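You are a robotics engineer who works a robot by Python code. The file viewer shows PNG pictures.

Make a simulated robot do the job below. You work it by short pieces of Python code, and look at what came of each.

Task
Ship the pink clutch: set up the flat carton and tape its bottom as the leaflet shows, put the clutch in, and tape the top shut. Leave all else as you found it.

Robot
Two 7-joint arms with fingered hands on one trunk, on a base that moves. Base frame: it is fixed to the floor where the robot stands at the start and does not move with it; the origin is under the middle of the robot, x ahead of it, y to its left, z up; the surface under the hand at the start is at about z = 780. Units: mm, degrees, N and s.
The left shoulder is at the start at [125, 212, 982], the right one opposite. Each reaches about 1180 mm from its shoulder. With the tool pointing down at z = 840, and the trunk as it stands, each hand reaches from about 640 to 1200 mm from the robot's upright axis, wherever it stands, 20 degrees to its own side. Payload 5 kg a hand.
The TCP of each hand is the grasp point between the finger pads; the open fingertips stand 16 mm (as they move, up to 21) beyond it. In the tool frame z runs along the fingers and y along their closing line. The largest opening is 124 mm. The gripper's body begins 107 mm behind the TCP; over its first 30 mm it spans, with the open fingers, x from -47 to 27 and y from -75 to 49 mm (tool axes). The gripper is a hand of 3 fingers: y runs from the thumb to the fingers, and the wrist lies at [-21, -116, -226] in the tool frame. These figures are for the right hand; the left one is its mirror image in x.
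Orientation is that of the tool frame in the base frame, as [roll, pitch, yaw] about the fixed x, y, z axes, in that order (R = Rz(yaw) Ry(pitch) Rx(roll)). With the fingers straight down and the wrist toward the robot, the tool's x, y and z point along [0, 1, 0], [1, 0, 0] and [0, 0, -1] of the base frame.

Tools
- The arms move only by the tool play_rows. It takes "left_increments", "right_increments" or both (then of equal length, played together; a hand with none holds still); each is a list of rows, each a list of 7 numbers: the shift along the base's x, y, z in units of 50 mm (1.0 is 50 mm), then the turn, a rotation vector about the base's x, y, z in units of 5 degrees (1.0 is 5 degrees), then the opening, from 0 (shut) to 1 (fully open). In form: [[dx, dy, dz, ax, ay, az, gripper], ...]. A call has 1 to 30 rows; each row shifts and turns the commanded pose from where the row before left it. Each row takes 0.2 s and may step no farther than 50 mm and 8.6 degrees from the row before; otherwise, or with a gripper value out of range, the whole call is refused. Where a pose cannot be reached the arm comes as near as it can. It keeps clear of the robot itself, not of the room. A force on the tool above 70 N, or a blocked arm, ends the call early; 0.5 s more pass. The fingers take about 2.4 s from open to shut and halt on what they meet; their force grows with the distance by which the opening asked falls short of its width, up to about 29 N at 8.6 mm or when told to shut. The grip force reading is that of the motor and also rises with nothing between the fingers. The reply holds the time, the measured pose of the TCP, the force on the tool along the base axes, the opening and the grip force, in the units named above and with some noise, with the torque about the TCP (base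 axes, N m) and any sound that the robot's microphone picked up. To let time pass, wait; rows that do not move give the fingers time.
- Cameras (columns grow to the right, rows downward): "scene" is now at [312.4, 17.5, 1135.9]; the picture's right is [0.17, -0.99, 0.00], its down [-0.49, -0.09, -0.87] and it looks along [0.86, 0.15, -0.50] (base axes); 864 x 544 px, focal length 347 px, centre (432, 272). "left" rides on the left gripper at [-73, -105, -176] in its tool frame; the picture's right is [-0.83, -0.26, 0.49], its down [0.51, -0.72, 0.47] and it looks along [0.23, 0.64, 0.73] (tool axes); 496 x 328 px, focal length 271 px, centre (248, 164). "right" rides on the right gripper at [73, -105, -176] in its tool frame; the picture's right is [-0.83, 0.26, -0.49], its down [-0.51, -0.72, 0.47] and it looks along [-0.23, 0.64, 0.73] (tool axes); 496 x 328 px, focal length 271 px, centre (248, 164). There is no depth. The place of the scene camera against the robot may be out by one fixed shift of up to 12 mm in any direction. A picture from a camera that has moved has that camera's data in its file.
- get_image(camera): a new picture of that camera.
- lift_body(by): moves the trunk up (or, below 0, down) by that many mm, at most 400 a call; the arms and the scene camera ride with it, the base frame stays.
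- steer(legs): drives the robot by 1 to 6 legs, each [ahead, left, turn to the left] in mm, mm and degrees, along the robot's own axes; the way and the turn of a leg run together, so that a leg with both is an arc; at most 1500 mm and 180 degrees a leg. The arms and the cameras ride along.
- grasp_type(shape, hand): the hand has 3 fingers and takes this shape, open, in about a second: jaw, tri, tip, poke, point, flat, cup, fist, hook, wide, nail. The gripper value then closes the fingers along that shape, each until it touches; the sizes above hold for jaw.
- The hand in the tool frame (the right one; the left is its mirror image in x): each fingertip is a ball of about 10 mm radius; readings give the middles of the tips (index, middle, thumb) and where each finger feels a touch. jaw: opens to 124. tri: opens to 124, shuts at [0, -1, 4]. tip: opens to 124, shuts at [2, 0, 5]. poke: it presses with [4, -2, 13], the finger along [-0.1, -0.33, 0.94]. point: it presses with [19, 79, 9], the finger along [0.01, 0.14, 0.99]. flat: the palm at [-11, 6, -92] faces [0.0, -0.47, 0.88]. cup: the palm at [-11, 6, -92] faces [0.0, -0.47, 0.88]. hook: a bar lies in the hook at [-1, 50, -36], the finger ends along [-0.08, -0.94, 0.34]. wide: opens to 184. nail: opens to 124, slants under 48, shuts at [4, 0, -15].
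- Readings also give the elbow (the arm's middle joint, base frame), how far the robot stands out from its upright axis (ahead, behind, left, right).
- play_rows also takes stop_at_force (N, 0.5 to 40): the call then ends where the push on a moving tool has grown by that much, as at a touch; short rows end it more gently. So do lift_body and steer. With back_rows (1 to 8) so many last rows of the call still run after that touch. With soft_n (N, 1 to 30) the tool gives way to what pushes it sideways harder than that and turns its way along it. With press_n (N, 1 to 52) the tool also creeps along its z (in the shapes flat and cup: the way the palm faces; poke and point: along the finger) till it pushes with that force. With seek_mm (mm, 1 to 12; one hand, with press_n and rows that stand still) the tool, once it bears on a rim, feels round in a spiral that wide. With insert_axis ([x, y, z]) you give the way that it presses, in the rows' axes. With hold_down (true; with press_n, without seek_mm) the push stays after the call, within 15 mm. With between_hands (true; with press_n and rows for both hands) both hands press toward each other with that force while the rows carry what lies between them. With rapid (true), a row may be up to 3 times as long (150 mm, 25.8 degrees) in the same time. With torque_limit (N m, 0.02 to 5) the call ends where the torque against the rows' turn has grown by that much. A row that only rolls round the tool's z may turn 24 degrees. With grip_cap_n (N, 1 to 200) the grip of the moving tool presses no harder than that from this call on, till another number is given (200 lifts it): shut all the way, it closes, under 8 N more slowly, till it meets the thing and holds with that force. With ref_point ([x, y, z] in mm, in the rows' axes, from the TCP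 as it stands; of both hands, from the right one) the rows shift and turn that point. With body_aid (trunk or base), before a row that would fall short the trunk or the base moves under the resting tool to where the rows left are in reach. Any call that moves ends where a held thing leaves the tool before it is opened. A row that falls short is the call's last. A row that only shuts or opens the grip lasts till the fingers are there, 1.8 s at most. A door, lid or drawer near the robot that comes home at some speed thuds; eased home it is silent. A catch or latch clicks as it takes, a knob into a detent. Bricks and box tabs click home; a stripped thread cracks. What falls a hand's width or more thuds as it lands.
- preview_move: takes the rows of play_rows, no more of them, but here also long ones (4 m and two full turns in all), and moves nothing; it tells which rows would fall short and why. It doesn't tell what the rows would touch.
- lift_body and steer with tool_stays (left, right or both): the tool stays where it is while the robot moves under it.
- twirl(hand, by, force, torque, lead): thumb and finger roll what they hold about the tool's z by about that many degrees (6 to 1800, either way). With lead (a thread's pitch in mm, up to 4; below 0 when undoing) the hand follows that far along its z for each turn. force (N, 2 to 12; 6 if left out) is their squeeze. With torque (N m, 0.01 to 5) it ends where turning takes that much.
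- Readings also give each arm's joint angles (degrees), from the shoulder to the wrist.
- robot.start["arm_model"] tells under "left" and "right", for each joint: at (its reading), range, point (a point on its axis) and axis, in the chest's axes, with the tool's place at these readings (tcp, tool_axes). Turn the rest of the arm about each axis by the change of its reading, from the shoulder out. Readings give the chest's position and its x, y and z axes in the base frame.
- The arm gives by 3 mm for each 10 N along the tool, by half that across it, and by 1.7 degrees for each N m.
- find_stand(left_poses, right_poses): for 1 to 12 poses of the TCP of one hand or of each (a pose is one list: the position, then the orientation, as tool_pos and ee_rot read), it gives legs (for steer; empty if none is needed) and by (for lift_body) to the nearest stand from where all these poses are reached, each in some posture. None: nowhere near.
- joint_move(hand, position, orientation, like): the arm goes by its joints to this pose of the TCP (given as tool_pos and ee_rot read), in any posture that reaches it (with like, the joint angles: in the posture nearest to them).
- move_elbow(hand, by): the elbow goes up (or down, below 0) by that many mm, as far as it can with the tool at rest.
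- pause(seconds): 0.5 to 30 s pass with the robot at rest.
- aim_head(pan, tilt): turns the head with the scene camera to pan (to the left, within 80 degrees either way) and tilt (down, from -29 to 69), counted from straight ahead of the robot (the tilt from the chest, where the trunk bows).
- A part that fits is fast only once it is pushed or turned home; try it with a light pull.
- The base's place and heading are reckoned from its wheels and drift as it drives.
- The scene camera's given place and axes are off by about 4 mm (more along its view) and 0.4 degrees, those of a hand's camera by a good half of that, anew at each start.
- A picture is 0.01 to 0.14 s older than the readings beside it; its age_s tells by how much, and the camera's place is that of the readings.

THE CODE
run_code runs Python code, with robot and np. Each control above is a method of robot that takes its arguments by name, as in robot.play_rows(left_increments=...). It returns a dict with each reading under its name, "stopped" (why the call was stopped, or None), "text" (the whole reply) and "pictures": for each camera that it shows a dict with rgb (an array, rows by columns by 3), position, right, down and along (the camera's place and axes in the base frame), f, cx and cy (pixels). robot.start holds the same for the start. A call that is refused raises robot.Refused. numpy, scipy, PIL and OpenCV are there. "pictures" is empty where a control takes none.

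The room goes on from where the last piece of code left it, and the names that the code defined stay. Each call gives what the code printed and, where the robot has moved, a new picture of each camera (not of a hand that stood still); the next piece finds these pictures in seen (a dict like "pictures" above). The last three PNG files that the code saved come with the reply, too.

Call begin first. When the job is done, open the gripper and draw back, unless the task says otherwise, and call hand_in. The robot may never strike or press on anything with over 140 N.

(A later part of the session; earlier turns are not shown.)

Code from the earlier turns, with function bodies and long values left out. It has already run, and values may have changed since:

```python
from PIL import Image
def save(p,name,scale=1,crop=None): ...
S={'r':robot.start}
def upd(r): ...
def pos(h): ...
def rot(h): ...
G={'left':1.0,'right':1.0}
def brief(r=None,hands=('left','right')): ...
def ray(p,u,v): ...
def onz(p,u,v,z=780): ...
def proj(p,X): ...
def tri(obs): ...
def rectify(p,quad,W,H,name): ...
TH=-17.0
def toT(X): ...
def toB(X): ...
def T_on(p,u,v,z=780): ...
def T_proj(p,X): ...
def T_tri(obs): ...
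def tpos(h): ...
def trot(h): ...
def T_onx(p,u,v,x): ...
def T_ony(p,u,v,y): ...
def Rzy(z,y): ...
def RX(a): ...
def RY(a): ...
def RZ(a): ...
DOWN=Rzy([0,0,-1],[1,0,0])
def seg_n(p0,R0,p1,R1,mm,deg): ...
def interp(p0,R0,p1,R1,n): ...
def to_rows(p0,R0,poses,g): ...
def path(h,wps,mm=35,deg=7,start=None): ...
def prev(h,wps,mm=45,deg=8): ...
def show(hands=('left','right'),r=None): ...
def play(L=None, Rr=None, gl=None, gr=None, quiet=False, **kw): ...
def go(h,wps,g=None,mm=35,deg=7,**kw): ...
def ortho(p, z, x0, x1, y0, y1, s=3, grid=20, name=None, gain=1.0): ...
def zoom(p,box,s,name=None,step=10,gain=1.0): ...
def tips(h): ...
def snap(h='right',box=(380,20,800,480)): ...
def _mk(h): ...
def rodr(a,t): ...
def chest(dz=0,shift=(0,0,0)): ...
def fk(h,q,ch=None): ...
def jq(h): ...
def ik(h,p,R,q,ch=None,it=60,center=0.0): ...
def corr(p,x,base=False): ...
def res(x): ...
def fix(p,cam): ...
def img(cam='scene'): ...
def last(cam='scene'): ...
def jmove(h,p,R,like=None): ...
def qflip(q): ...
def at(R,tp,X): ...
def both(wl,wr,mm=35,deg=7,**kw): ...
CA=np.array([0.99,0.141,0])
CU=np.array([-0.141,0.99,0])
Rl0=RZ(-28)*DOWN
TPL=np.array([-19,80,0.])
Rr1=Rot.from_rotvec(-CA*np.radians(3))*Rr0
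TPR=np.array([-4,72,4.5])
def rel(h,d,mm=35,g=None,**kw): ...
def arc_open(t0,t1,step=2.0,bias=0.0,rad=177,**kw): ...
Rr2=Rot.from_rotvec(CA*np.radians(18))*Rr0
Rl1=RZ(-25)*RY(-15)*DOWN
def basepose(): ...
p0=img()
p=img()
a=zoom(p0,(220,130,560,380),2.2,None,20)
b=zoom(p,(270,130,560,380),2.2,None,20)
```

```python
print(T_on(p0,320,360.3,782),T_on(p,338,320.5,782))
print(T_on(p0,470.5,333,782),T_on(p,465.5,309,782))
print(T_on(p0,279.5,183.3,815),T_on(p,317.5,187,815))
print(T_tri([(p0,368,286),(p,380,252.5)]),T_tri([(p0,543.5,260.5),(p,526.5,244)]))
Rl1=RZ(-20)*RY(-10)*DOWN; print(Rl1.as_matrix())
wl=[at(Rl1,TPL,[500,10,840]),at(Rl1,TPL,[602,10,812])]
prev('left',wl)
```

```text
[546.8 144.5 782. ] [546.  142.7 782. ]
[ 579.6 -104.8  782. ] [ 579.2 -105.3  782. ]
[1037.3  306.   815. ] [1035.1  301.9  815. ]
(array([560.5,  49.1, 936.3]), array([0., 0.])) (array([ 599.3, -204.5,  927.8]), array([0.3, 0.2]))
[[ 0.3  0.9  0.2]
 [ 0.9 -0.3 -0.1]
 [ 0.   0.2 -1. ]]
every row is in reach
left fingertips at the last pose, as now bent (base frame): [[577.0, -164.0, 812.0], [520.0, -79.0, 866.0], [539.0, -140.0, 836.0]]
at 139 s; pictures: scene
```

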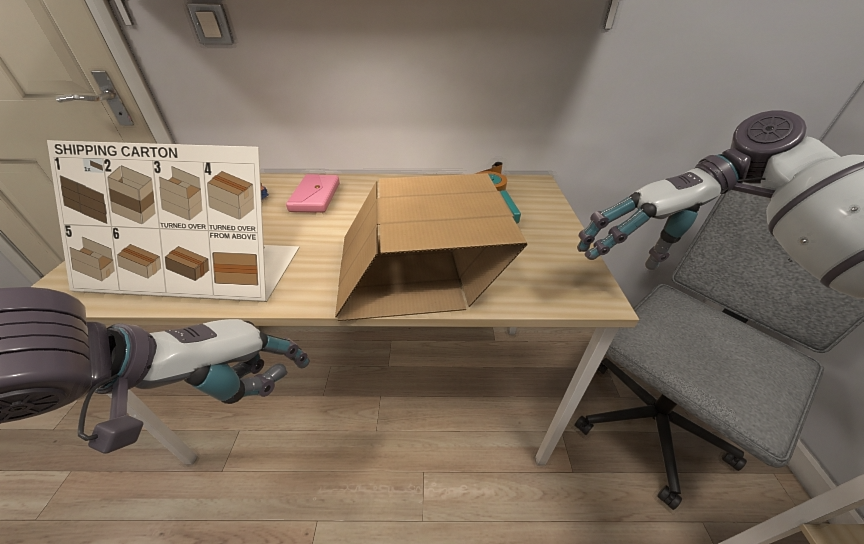

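```python
go('left',[at(Rl1,TPL,[500,-25,840]),at(Rl1,TPL,[598,-25,803])],mm=25)
rel('left',[0,0,-20],mm=2,stop_at_force=7); print(tips('left')[0])
go('right',[at(Rr2,TPR,[738,-250,912]),at(Rr2,TPR,[736,-222,912])],mm=25)
rel('right',CU*25,mm=2,stop_at_force=1.5); upd(robot.pause(seconds=0.5)); show(); print(tpos('right')+trot('right').apply(TPR))
```

```text
t 142.0 stopped: None
  L [366.4 192.4 834.5] z [0.02, -0.01, -1.0] y [0.89, -0.46, 0.02] F [-0.3  0.  -0.2] T [-0.03, -0.05, 0.03] gap 118.9 gf 0.1 point J [85, 81, -64, 144, 52, -57, 43] elb [  30.  642. 1086.]
   > left hand out of reach, approached as far as the arm can: row 2 (row 2: joint 4 at its end (1 is at the shoulder); short by 23.0 mm and 2.0 degrees)
t 144.3 stopped: None
  L [367.  192.  813.6] z [0.01, -0.01, -1.0] y [0.89, -0.46, 0.02] F [ 0.7  0.6 -0.3] T [0.05, -0.0, 0.05] gap 118.9 gf 0.0 point J [83, 80, -65, 143, 49, -56, 44] elb [  36.  639. 1080.]
[426.8 139.8 815.3]
t 146.6 stopped: None
  R [ 742.7 -292.9  894.3] z [-0.05, 0.31, -0.95] y [-0.13, 0.94, 0.31] F [-0.4 -0.4  0.7] T [-0.01, 0.02, 0.01] gap 117.9 gf 0.1 jaw J [104, 30, -47, 44, 110, -99, -85] elb [ 350. -470. 1021.]
t 149.7 stopped: None
  R [ 739.1 -269.3  892.7] z [-0.04, 0.31, -0.95] y [-0.13, 0.94, 0.31] F [ 0.1 -0.2 -0.3] T [-0.01, -0.01, -0.08] gap 116.9 gf 0.0 jaw J [104, 31, -48, 48, 112, -96, -82] elb [ 347. -472. 1015.]
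t 150.2 stopped: None
  L [366.9 192.  813.8] z [0.02, -0.01, -1.0] y [0.89, -0.46, 0.02] F [-1.2 -0.3  0.5] T [0.02, 0.02, 0.0] gap 118.9 gf 0.0 point J [83, 80, -65, 143, 49, -56, 44] elb [  32.  641. 1079.]
  R [ 739.2 -269.2  893. ] z [-0.04, 0.31, -0.95] y [-0.13, 0.94, 0.31] F [-0.2 -0.2 -0.6] T [0.0, 0.0, 0.0] gap 117.3 gf 0.3 jaw J [104, 31, -48, 48, 112, -96, -82] elb [ 347. -472. 1015.]
   > left_mean force: [0.24, -0.2, -0.3]
   > right_mean force: [-0.24, 0.18, -0.08]
[ 733.3 -199.5  911.1]
at 150 s; pictures: scene, right, left
```

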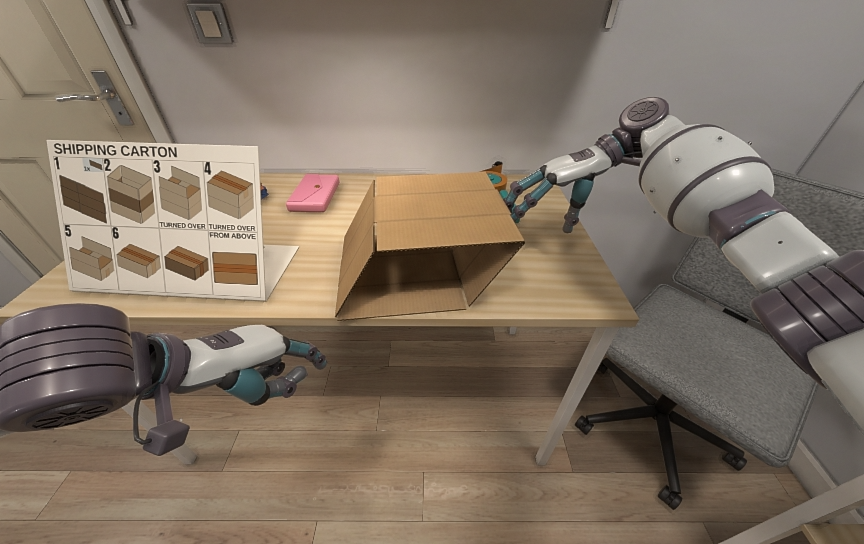

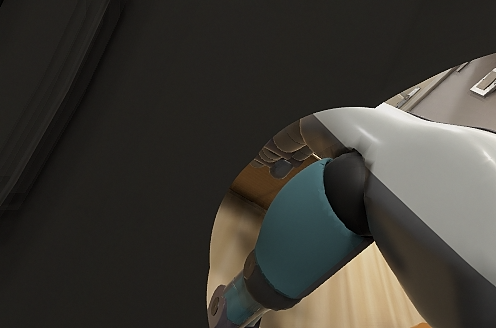

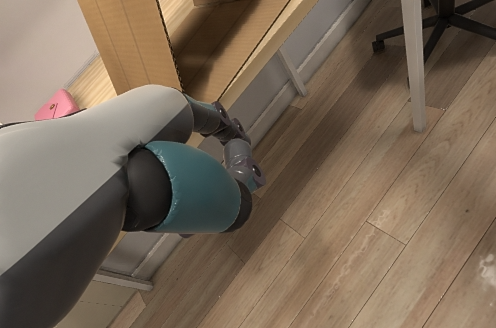

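```python
class Halt(Exception): pass
def play(L=None,Rr=None,gl=None,gr=None,quiet=False,**kw):
    n=max(len(L or []),len(Rr or [])); a={}
    for h,ps,g in (('left',L,gl),('right',Rr,gr)):
        if ps:
            ps=list(ps)+[ps[-1]]*(n-len(ps))
            if g is None: g=G[h]
            if hasattr(g,'__len__'): g=list(g)+[g[-1]]*(n-len(g))
            a[h+'_increments']=to_rows(tpos(h),trot(h),ps,g)
    hs=[k.split('_')[0] for k in a]
    for i in range(0,n,30):
        aa={k:v[i:i+30] for k,v in a.items()}
        r=upd(robot.play_rows(**aa,**kw))
        for k,v in aa.items(): G[k.split('_')[0]]=v[-1][6]
        bad='out of reach' in r['text'] or (r['stopped'] and 'as much as was asked' not in r['stopped'])
        if bad: show(hs); raise Halt(r['stopped'] or 'out of reach')
        if r['stopped']: break
    if not quiet: show(hs)
    return r
go('left',[at(Rl0,TPL,[500,140,840]),at(Rl1,TPL,[540,-25,840]),at(Rl1,TPL,[598,-25,803])],mm=25)
rel('left',[0,0,-20],mm=2,stop_at_force=7); print(tips('left')[0])
```

```text
t 155.7 stopped: None
  L [533.1  21.6 791.3] z [0.16, -0.05, -0.99] y [0.92, -0.34, 0.17] F [0.2 0.3 0.3] T [-0.04, 0.02, 0.0] gap 118.9 gf 0.1 point J [87, 47, -68, 125, 29, -70, 55] elb [227. 500. 943.]
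   > right_touch: [-, [-15.4, 91.1, -16.1], -]
t 158.4 stopped: stopped in row 10 (left hand): the force on the tool changed by as much as was asked; the commanded pose now lies on the row's line, as far along as the tool got
  L [531.2  20.9 775.4] z [0.18, -0.07, -0.98] y [0.92, -0.34, 0.19] F [-0.1  0.4  4.3] T [-0.17, -0.2, 0.1] gap 0.0 gf 0.0 point J [85, 47, -68, 125, 26, -68, 56] elb [220. 502. 935.]
   > left_touch: [[-19.1, 75.6, 8.5], -, -]
   > right_touch: [-, [-15.6, 91.2, -15.4], -]
   > stopped in row 10 (left hand): the force on the tool changed by as much as was asked; the commanded pose now lies on the row's line, as far along as the tool got
[596.7 -23.  789.9]
at 158 s; pictures: scene, left
```

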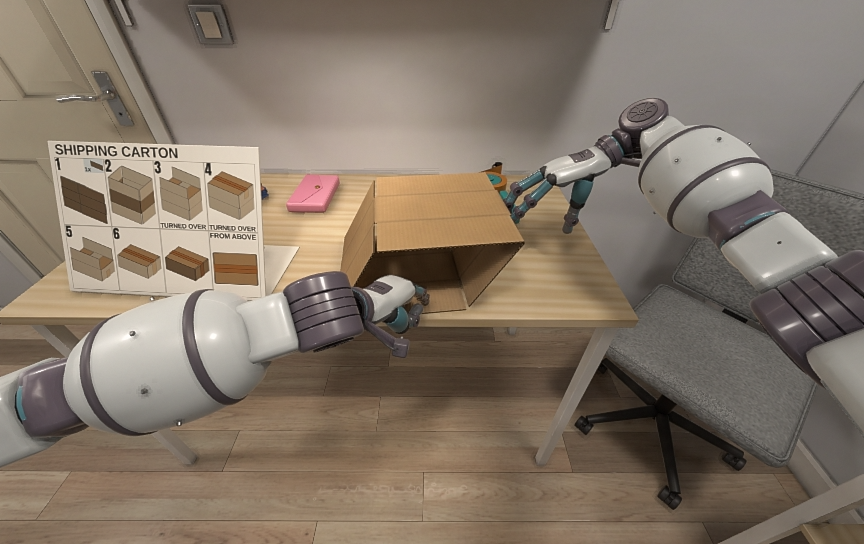

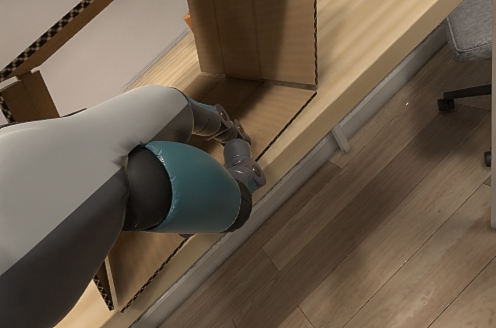

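```python
rel('left',[0,0,-2],quiet=True)
for a,b in ((59,85),(85,100),(100,111)):
    r=arc_open(a,b,2,rad=175); upd(robot.pause(seconds=0.5)); show(['right'])
    if np.linalg.norm(S['r']['right_force'])>10: break
p=img(); zoom(p,(240,130,520,340),4,'a.png',20)
```

```text
t 164.6 stopped: None
  R [ 726.5 -194.5  918.5] z [-0.04, 0.31, -0.95] y [-0.13, 0.94, 0.31] F [ 0.7 -0.3 -0.9] T [0.03, -0.01, 0.02] gap 118.0 gf 0.1 jaw J [103, 29, -48, 56, 111, -91, -74] elb [ 347. -462. 1010.]
   > left_mean force: [0.02, 0.4, 5.97]
   > left_touch: [[-18.6, 75.8, 7.2], -, -]
   > right_mean force: [0.09, -0.95, -0.46]
   > right_touch: [-, [-14.5, 90.2, -11.0], -]
t 167.0 stopped: None
  R [ 723.3 -149.7  917.2] z [-0.04, 0.31, -0.95] y [-0.13, 0.94, 0.31] F [-0.6 -0.9  0. ] T [-0.01, -0.02, -0.03] gap 118.0 gf 0.2 jaw J [102, 27, -48, 59, 110, -89, -71] elb [ 356. -445. 1001.]
   > left_mean force: [0.49, -0.22, 5.44]
   > left_touch: [[-19.2, 75.9, 7.2], -, -]
   > right_mean force: [0.0, -0.83, 0.0]
   > right_touch: [-, [-16.4, 79.5, 9.8], -]
t 168.9 stopped: None
  R [ 716.  -119.   907.9] z [-0.04, 0.31, -0.95] y [-0.13, 0.94, 0.31] F [ 0.5 -0.5  0.5] T [-0.01, 0.01, -0.05] gap 118.0 gf 0.0 jaw J [101, 26, -50, 61, 110, -86, -69] elb [ 354. -439.  995.]
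   > left_mean force: [-0.2, 0.2, 5.86]
   > left_touch: [[-19.5, 76.0, 6.9], -, -]
   > right_mean force: [0.3, -0.9, 0.39]
   > right_touch: [-, [-13.6, 76.5, 13.0], -]
at 169 s; pictures: scene, right, a.png
```

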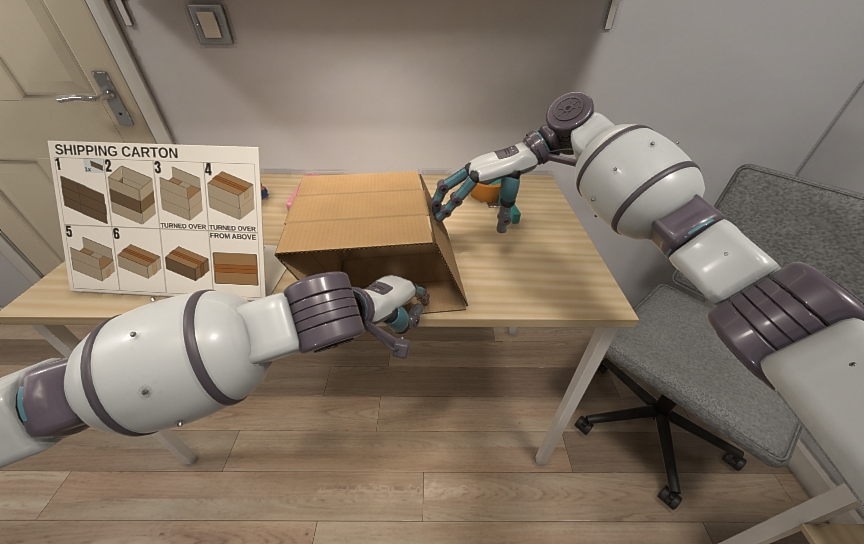

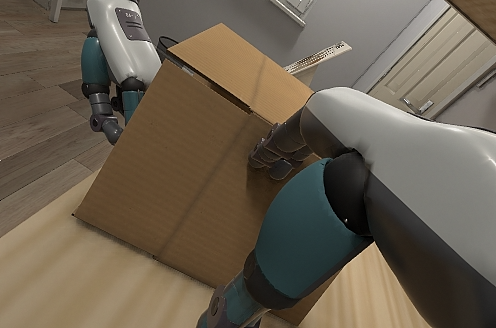

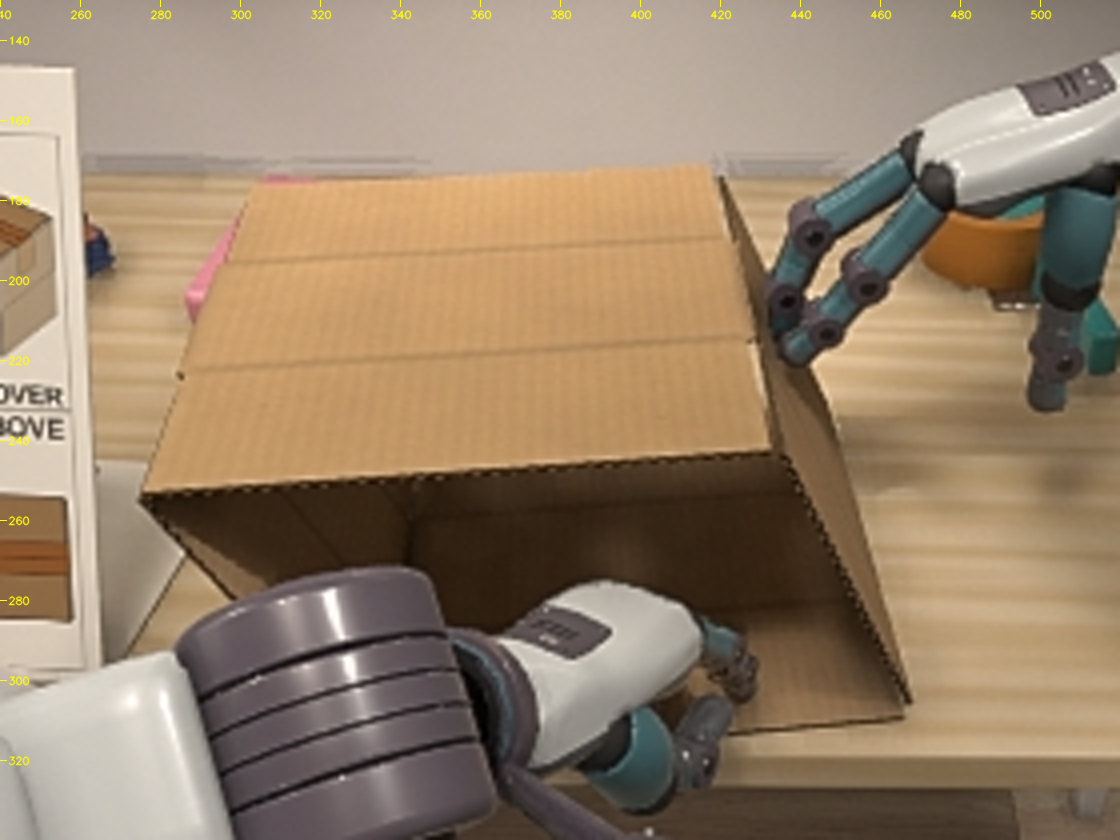

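```python
def T_plane(p,u,v,X0,n):
    o,d=ray(p,u,v);o=toT(o);d=toT(d);n=np.array(n,float);return o+d*((np.array(X0)-o)@n)/(d@n)
def ang(p,top,bot):
    a=T_plane(p,*top,[547,143,782],CA);b=T_plane(p,*bot,[547,143,782],CA);d=a-b;print(a,b,np.degrees(np.arctan2(d[2],-d@CU)))
ang(p,(435,243.5),(467.5,305.5))
arc_open(111,72,3,rad=175); rel('right',[0,-25,0],quiet=True); upd(robot.pause(seconds=2))
p=img(); zoom(p,(240,130,520,340),4,'a.png',20)
```

```text
[573.5 -42.7 946.6] [ 582.9 -109.1  788.4] 112.9796916096921
at 178 s; pictures: scene, right, left, a.png
```

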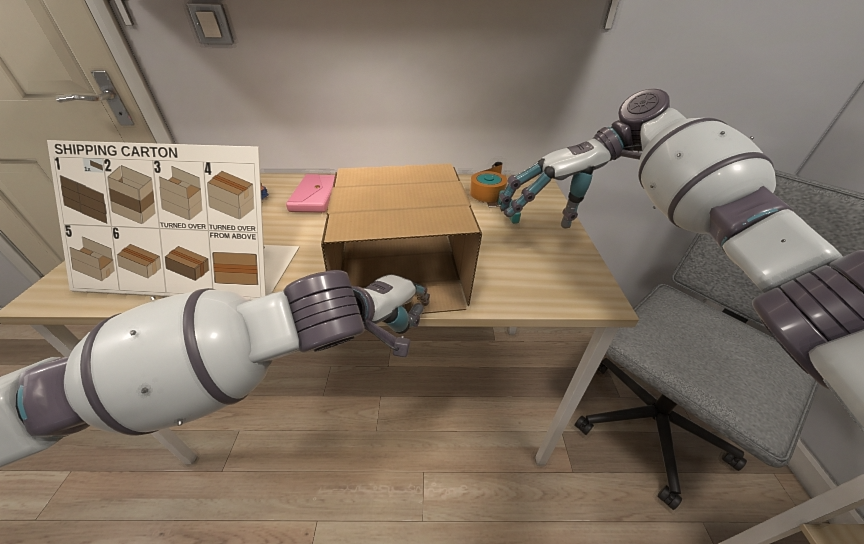

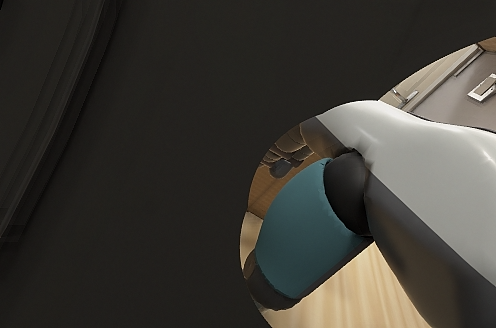

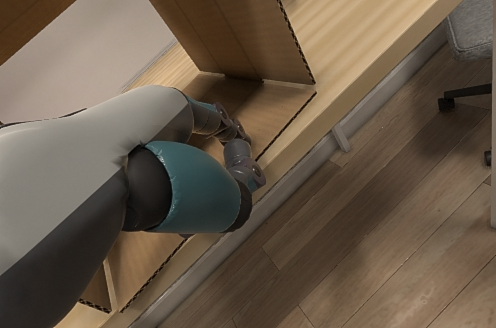

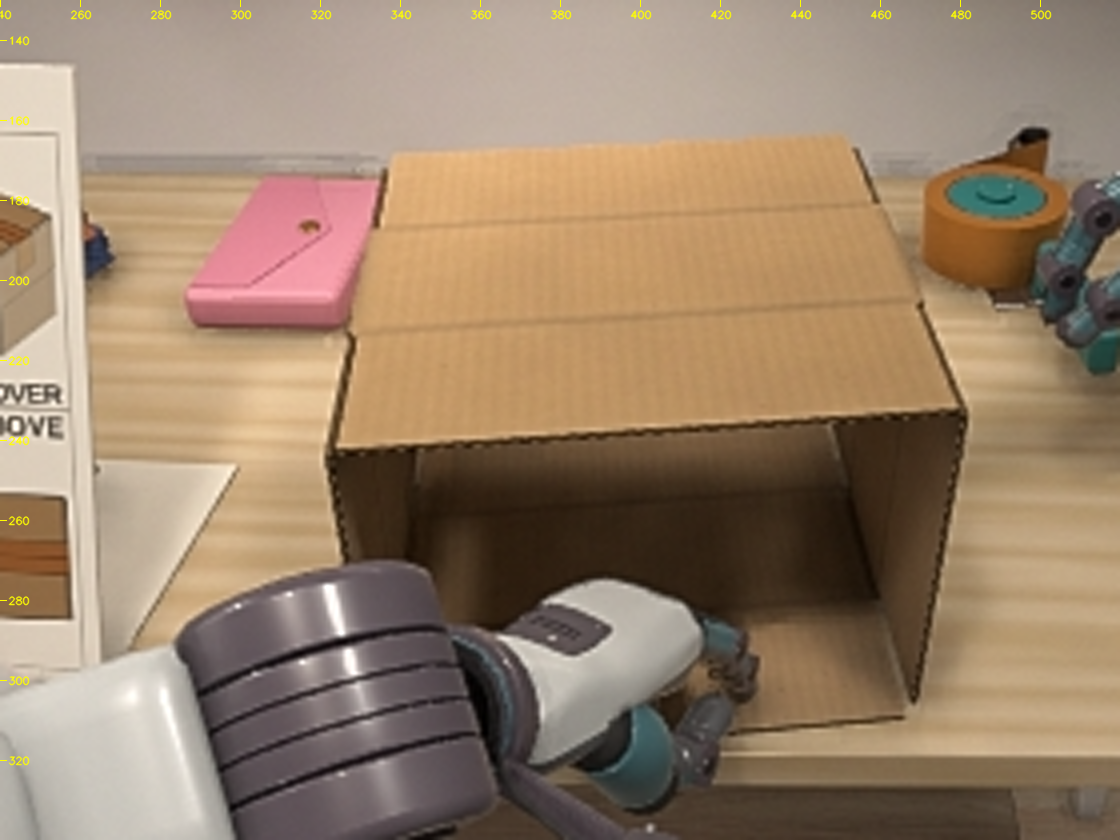

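```python
ang(p,(481,233.5),(468.5,305))
rel('right',[0,25,0],quiet=True); arc_open(72,111,3,rad=175); arc_open(111,116.5,1.5,rad=175); upd(robot.pause(seconds=0.5)); show(['right'])
p1=img()
arc_open(116.5,76,3,rad=175); rel('right',[0,-25,0],quiet=True); upd(robot.pause(seconds=2))
p=img(); Image.fromarray(np.hstack([zoom(p1,(240,150,500,330),3,None,20),zoom(p,(300,150,500,330),3,None,20)])).save('a.png')
```

```text
[ 584.4 -119.8  959.3] [ 583.2 -111.   788.9] 87.00202877976416
t 185.6 stopped: None
  R [ 712.8 -100.8  900.6] z [-0.04, 0.31, -0.95] y [-0.14, 0.94, 0.31] F [-0.1 -1.2  0. ] T [0.04, 0.02, 0.05] gap 117.8 gf 0.1 jaw J [100, 25, -49, 62, 108, -85, -68] elb [ 354. -429.  987.]
   > left_mean force: [-0.06, 0.09, 5.93]
   > left_touch: [[-19.7, 74.8, 6.7], -, -]
   > right_mean force: [-0.14, -0.83, 0.18]
   > right_touch: [-, [-12.9, 75.6, 15.5], -]
at 192 s; pictures: scene, right, a.png
```

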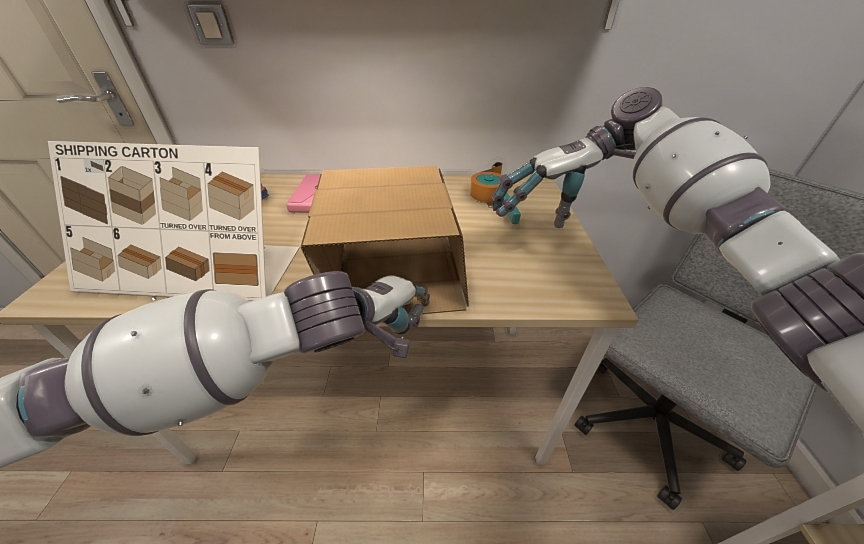

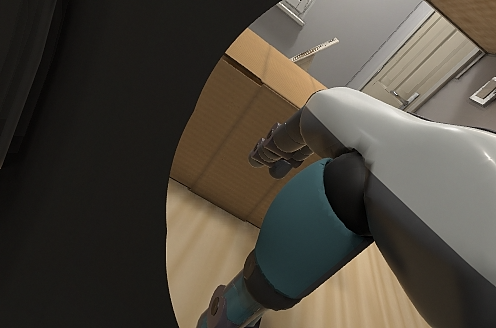

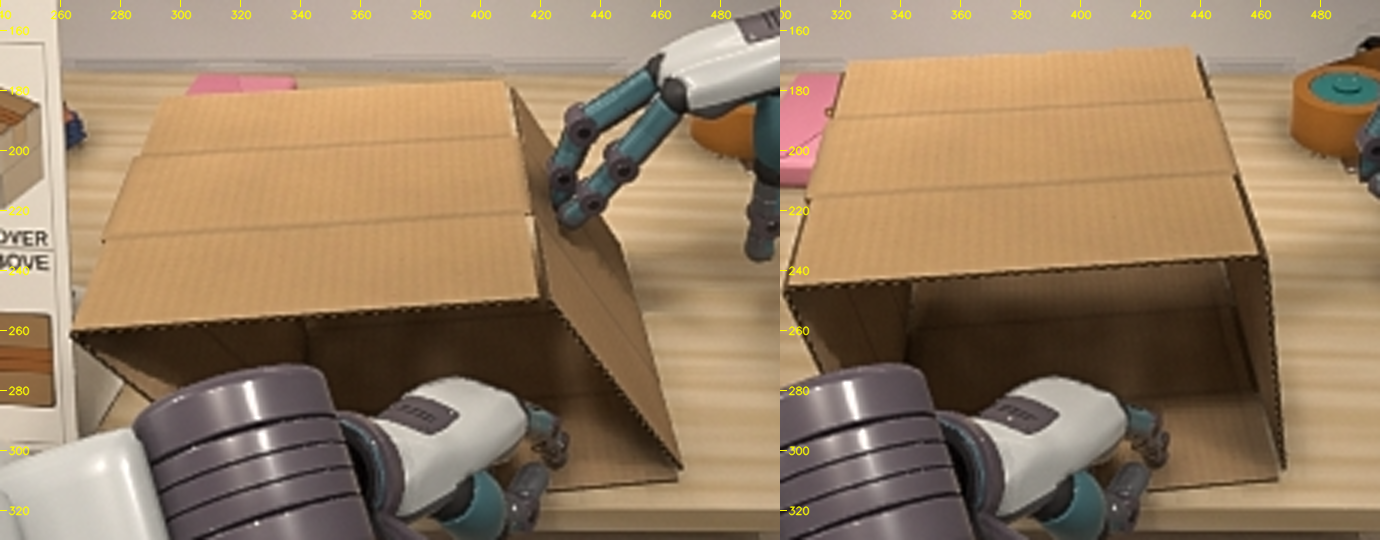

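```python
ang(p1,(423,251),(467.5,306)); ang(p,(462,236.5),(468,305.5))
upd(robot.pause(seconds=8)); p=img(); zoom(p,(280,150,500,330),5,'a.png',20)
```

```text
[570.6 -22.5 933.7] [ 582.9 -109.3  787.8] 121.01131536655275
[579.9 -88.  957.3] [ 583.1 -110.2  788.7] 97.59527113809315
at 202 s; pictures: scene, a.png
```

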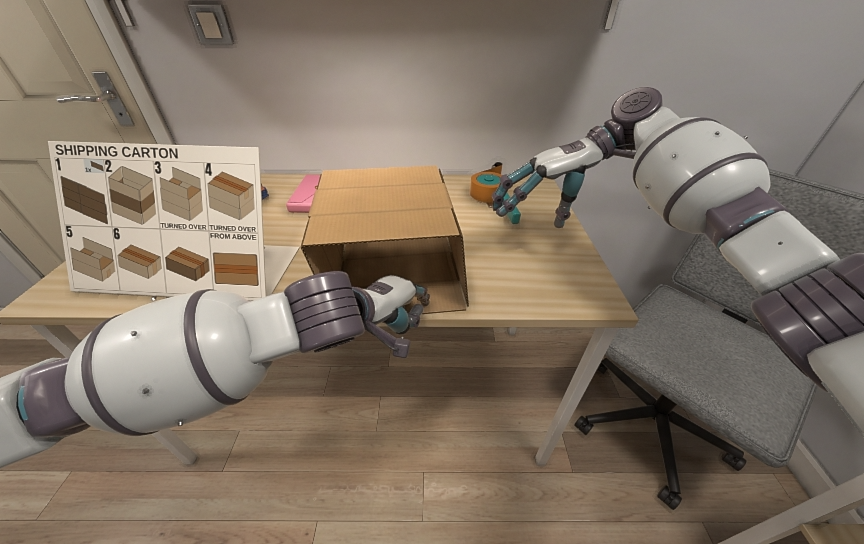

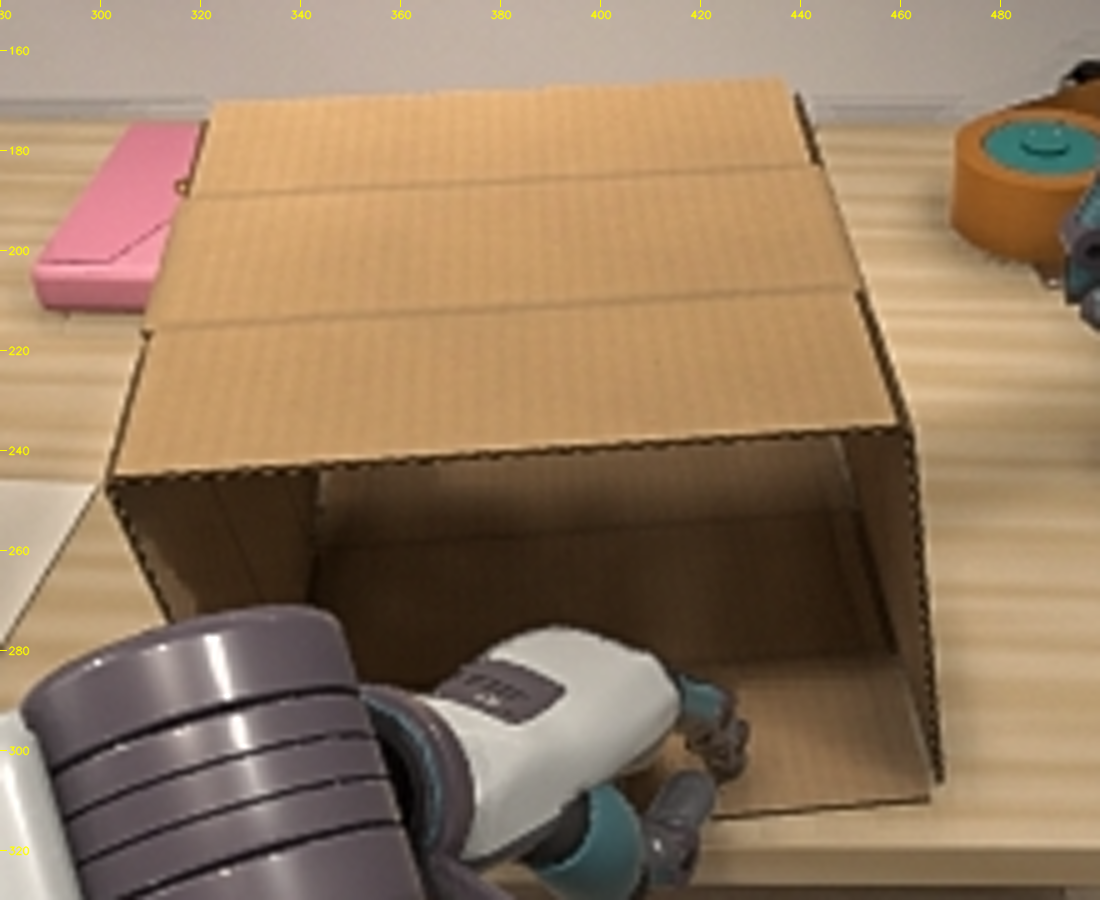

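```python
go('right',[at(Rr2,TPR,[730,-170,1010]),at(Rr1,TPR,[712,-20,1000]),at(Rr1,TPR,[712,-20,980])],mm=25)
rel('right',[0,0,-20],mm=2,stop_at_force=2.5); print(tips('right'))
t0=tpos('right')
arc_open(97.6,80,1.2,rad=177,press_n=4); show(); print((tpos('right')-t0)@CU)
p=img(); zoom(p,(280,130,520,330),4,'a.png',20)
```

```text
t 206.6 stopped: None
  R [718.8 -93.2 987.3] z [0.01, -0.06, -1.0] y [-0.14, 0.99, -0.06] F [-0.1 -0.9 -0.9] T [0.0, -0.01, -0.04] gap 117.8 gf 0.1 jaw J [114, 22, -59, 63, 98, -93, -57] elb [ 390. -403. 1084.]
   > left_touch: [[-18.4, 75.6, 7.4], -, -]
t 208.1 stopped: stopped in row 5 (right hand): the force on the tool changed by as much as was asked; the commanded pose now lies on the row's line, as far along as the tool got
  R [717.6 -92.4 985.5] z [0.01, -0.06, -1.0] y [-0.14, 0.99, -0.06] F [0.7 0.2 0.8] T [0.08, -0.02, -0.03] gap 117.8 gf 0.1 jaw J [114, 22, -59, 64, 98, -92, -57] elb [ 391. -406. 1078.]
   > left_touch: [[-19.4, 74.6, 8.3], -, -]
   > right_touch: [-, [-10.6, 74.9, 15.3], -]
   > stopped in row 5 (right hand): the force on the tool changed by as much as was asked; the commanded pose now lies on the row's line, as far along as the tool got
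[array([700.7, -25. , 977.4]), array([723. , -19. , 976.9]), array([ 727.5, -163.6,  988.2])]
t 211.4 stopped: None
  L [532.   19.9 776.8] z [0.18, -0.07, -0.98] y [0.92, -0.34, 0.19] F [ 0.2 -0.4  1.8] T [-0.09, -0.07, 0.04] gap 0.1 gf 0.1 point J [85, 47, -68, 125, 26, -68, 56] elb [221. 502. 932.]
  R [ 724.4 -146.2  983.5] z [0.01, -0.05, -1.0] y [-0.14, 0.99, -0.05] F [-0.7 -0.6  3. ] T [0.24, 0.01, 0.05] gap 117.8 gf 0.1 jaw J [113, 25, -57, 62, 99, -95, -61] elb [ 380. -429. 1076.]
   > left_touch: [[-18.5, 76.1, 8.5], -, -]
   > right_touch: [-, [-12.3, 74.9, 16.2], -]
-54.17979369946068
at 211 s; pictures: scene, right, left, a.png
```

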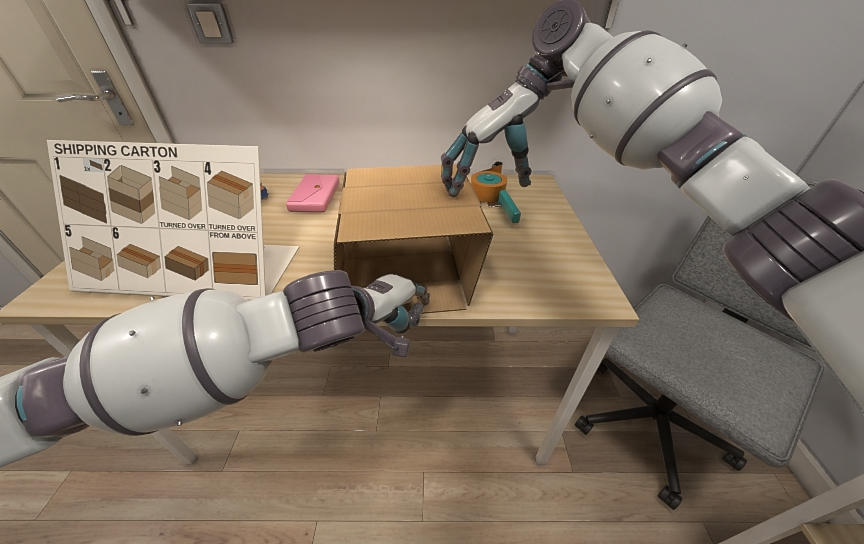

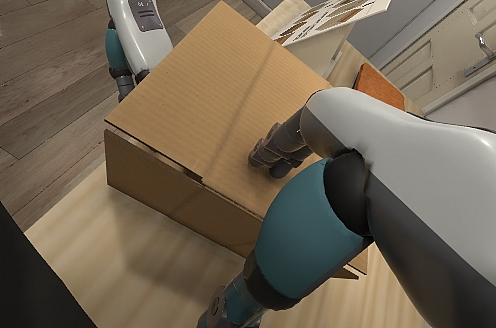

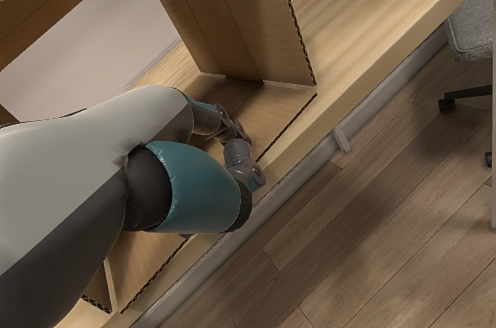

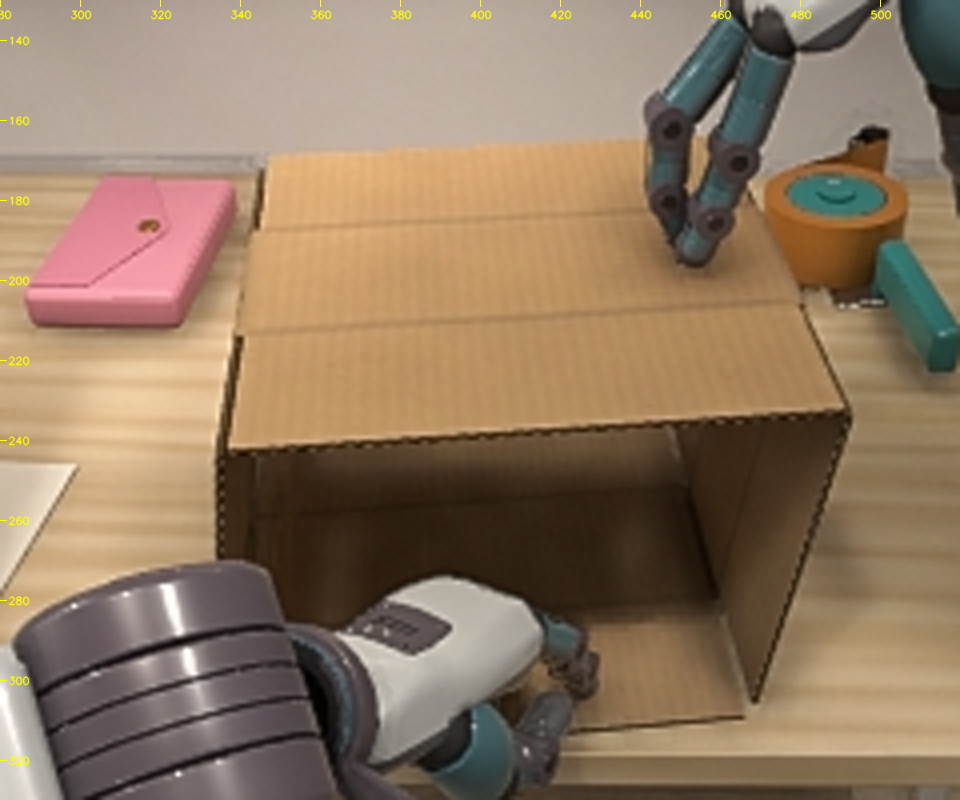

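```python
ang(p,(492.5,234.5),(468.5,305))
arc_open(80,65.5,1.2,rad=177,press_n=4); show(); p1=img()
arc_open(65.5,87,1.5,rad=177,press_n=4); rel('right',[0,0,30],mm=6); upd(robot.pause(seconds=1))
p=img(); Image.fromarray(np.hstack([zoom(p1,(320,150,540,330),3,None,20),zoom(p,(300,150,500,330),3,None,20)])).save('a.png')
```

```text
[ 587.3 -140.   954.8] [ 583.2 -111.1  788.3] 80.04307361808829
t 216.3 stopped: None
  L [531.5  20.2 776.8] z [0.18, -0.07, -0.98] y [0.92, -0.34, 0.19] F [ 0.  -0.1  1.9] T [-0.09, -0.16, -0.04] gap 0.1 gf 0.1 point J [85, 47, -68, 125, 26, -68, 56] elb [221. 502. 932.]
  R [ 729.9 -186.5  971.5] z [0.01, -0.05, -1.0] y [-0.14, 0.99, -0.05] F [-0.2 -0.5  0.5] T [0.13, -0.01, 0.01] gap 118.0 gf 0.1 jaw J [112, 27, -56, 60, 98, -96, -65] elb [ 373. -444. 1072.]
   > left_touch: [[-18.9, 75.3, 7.0], -, -]
   > right_touch: [-, [-11.1, 75.2, 16.7], -]
t 221.5 stopped: None
  R [ 721.  -123.1 1014. ] z [0.01, -0.05, -1.0] y [-0.14, 0.99, -0.05] F [-1.  -0.3 -0.1] T [-0.0, -0.02, 0.01] gap 117.6 gf 0.1 jaw J [114, 23, -55, 62, 97, -96, -58] elb [ 388. -413. 1085.]
   > left_touch: [[-18.8, 75.7, 7.6], -, -]
at 223 s; pictures: scene, right, left, a.png
```

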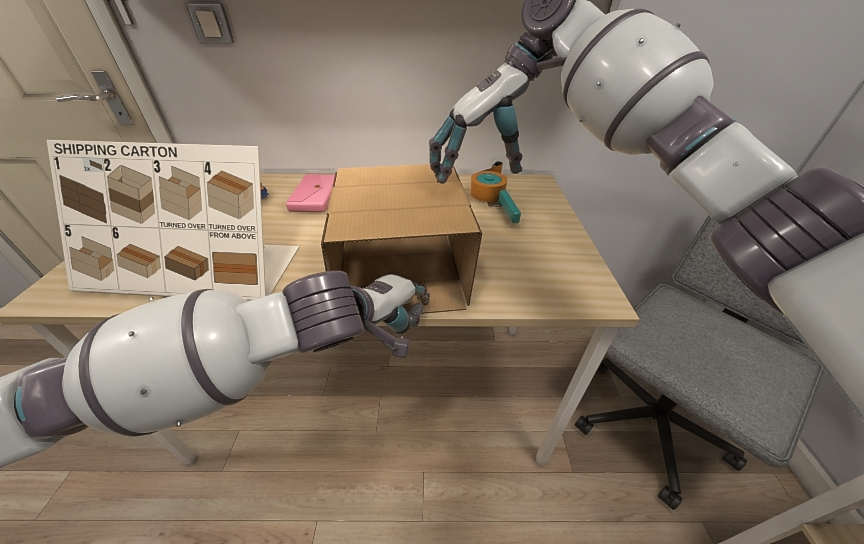

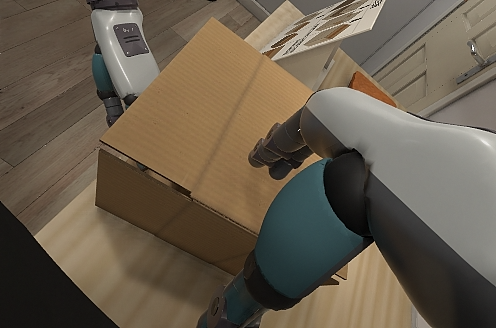

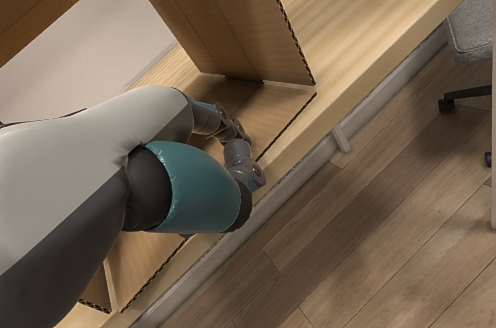

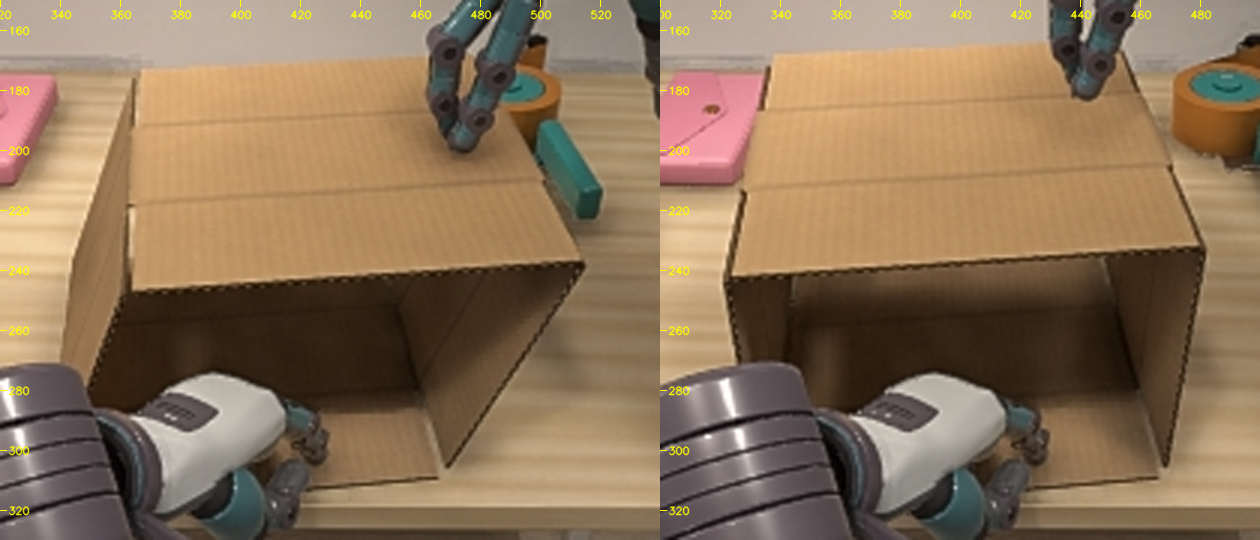

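```python
go('right',[([730,-240,1010],Rr2),([730,-230,918],Rr2),([726.5,-194.5,918.5],Rr2)],mm=25,quiet=True)
go('right',[([723.3,-149.7,917.2],Rr2),([716,-119,908],Rr2)],mm=7,quiet=True)
go('right',[([715,-114,906],Rr2)],mm=3)
go('right',[([723.3,-149.7,917.2],Rr2),([726.5,-194.5,918.5],Rr2),([735,-280,930],Rr2)],mm=10,quiet=True)
rel('left',[0,0,25],mm=8,quiet=True); go('left',[at(Rl1,TPL,[500,0,830]),at(Rl1,TPL,[500,200,900])])
p=img(); zoom(p,(280,130,520,330),5,'a.png',20)
```

```text
t 231.0 stopped: None
  R [ 714.9 -114.   905.9] z [-0.04, 0.31, -0.95] y [-0.13, 0.94, 0.31] F [ 0.4 -0.8  0.7] T [0.03, -0.04, -0.01] gap 117.0 gf 0.0 jaw J [100, 25, -46, 62, 107, -87, -68] elb [ 354. -433.  979.]
   > left_touch: [[-18.9, 74.7, 7.7], -, -]
   > right_touch: [[14.5, 78.9, 10.0], [-11.1, 75.3, 14.8], -]
t 238.8 stopped: None
  L [438.1 244.1 886.6] z [0.17, -0.06, -0.98] y [0.92, -0.34, 0.18] F [0.8 1.1 1.2] T [0.03, -0.0, 0.0] gap 118.8 gf 0.0 point J [84, 85, -57, 139, 52, -50, 45] elb [   8.  651. 1108.]
at 239 s; pictures: scene, right, left, a.png
```

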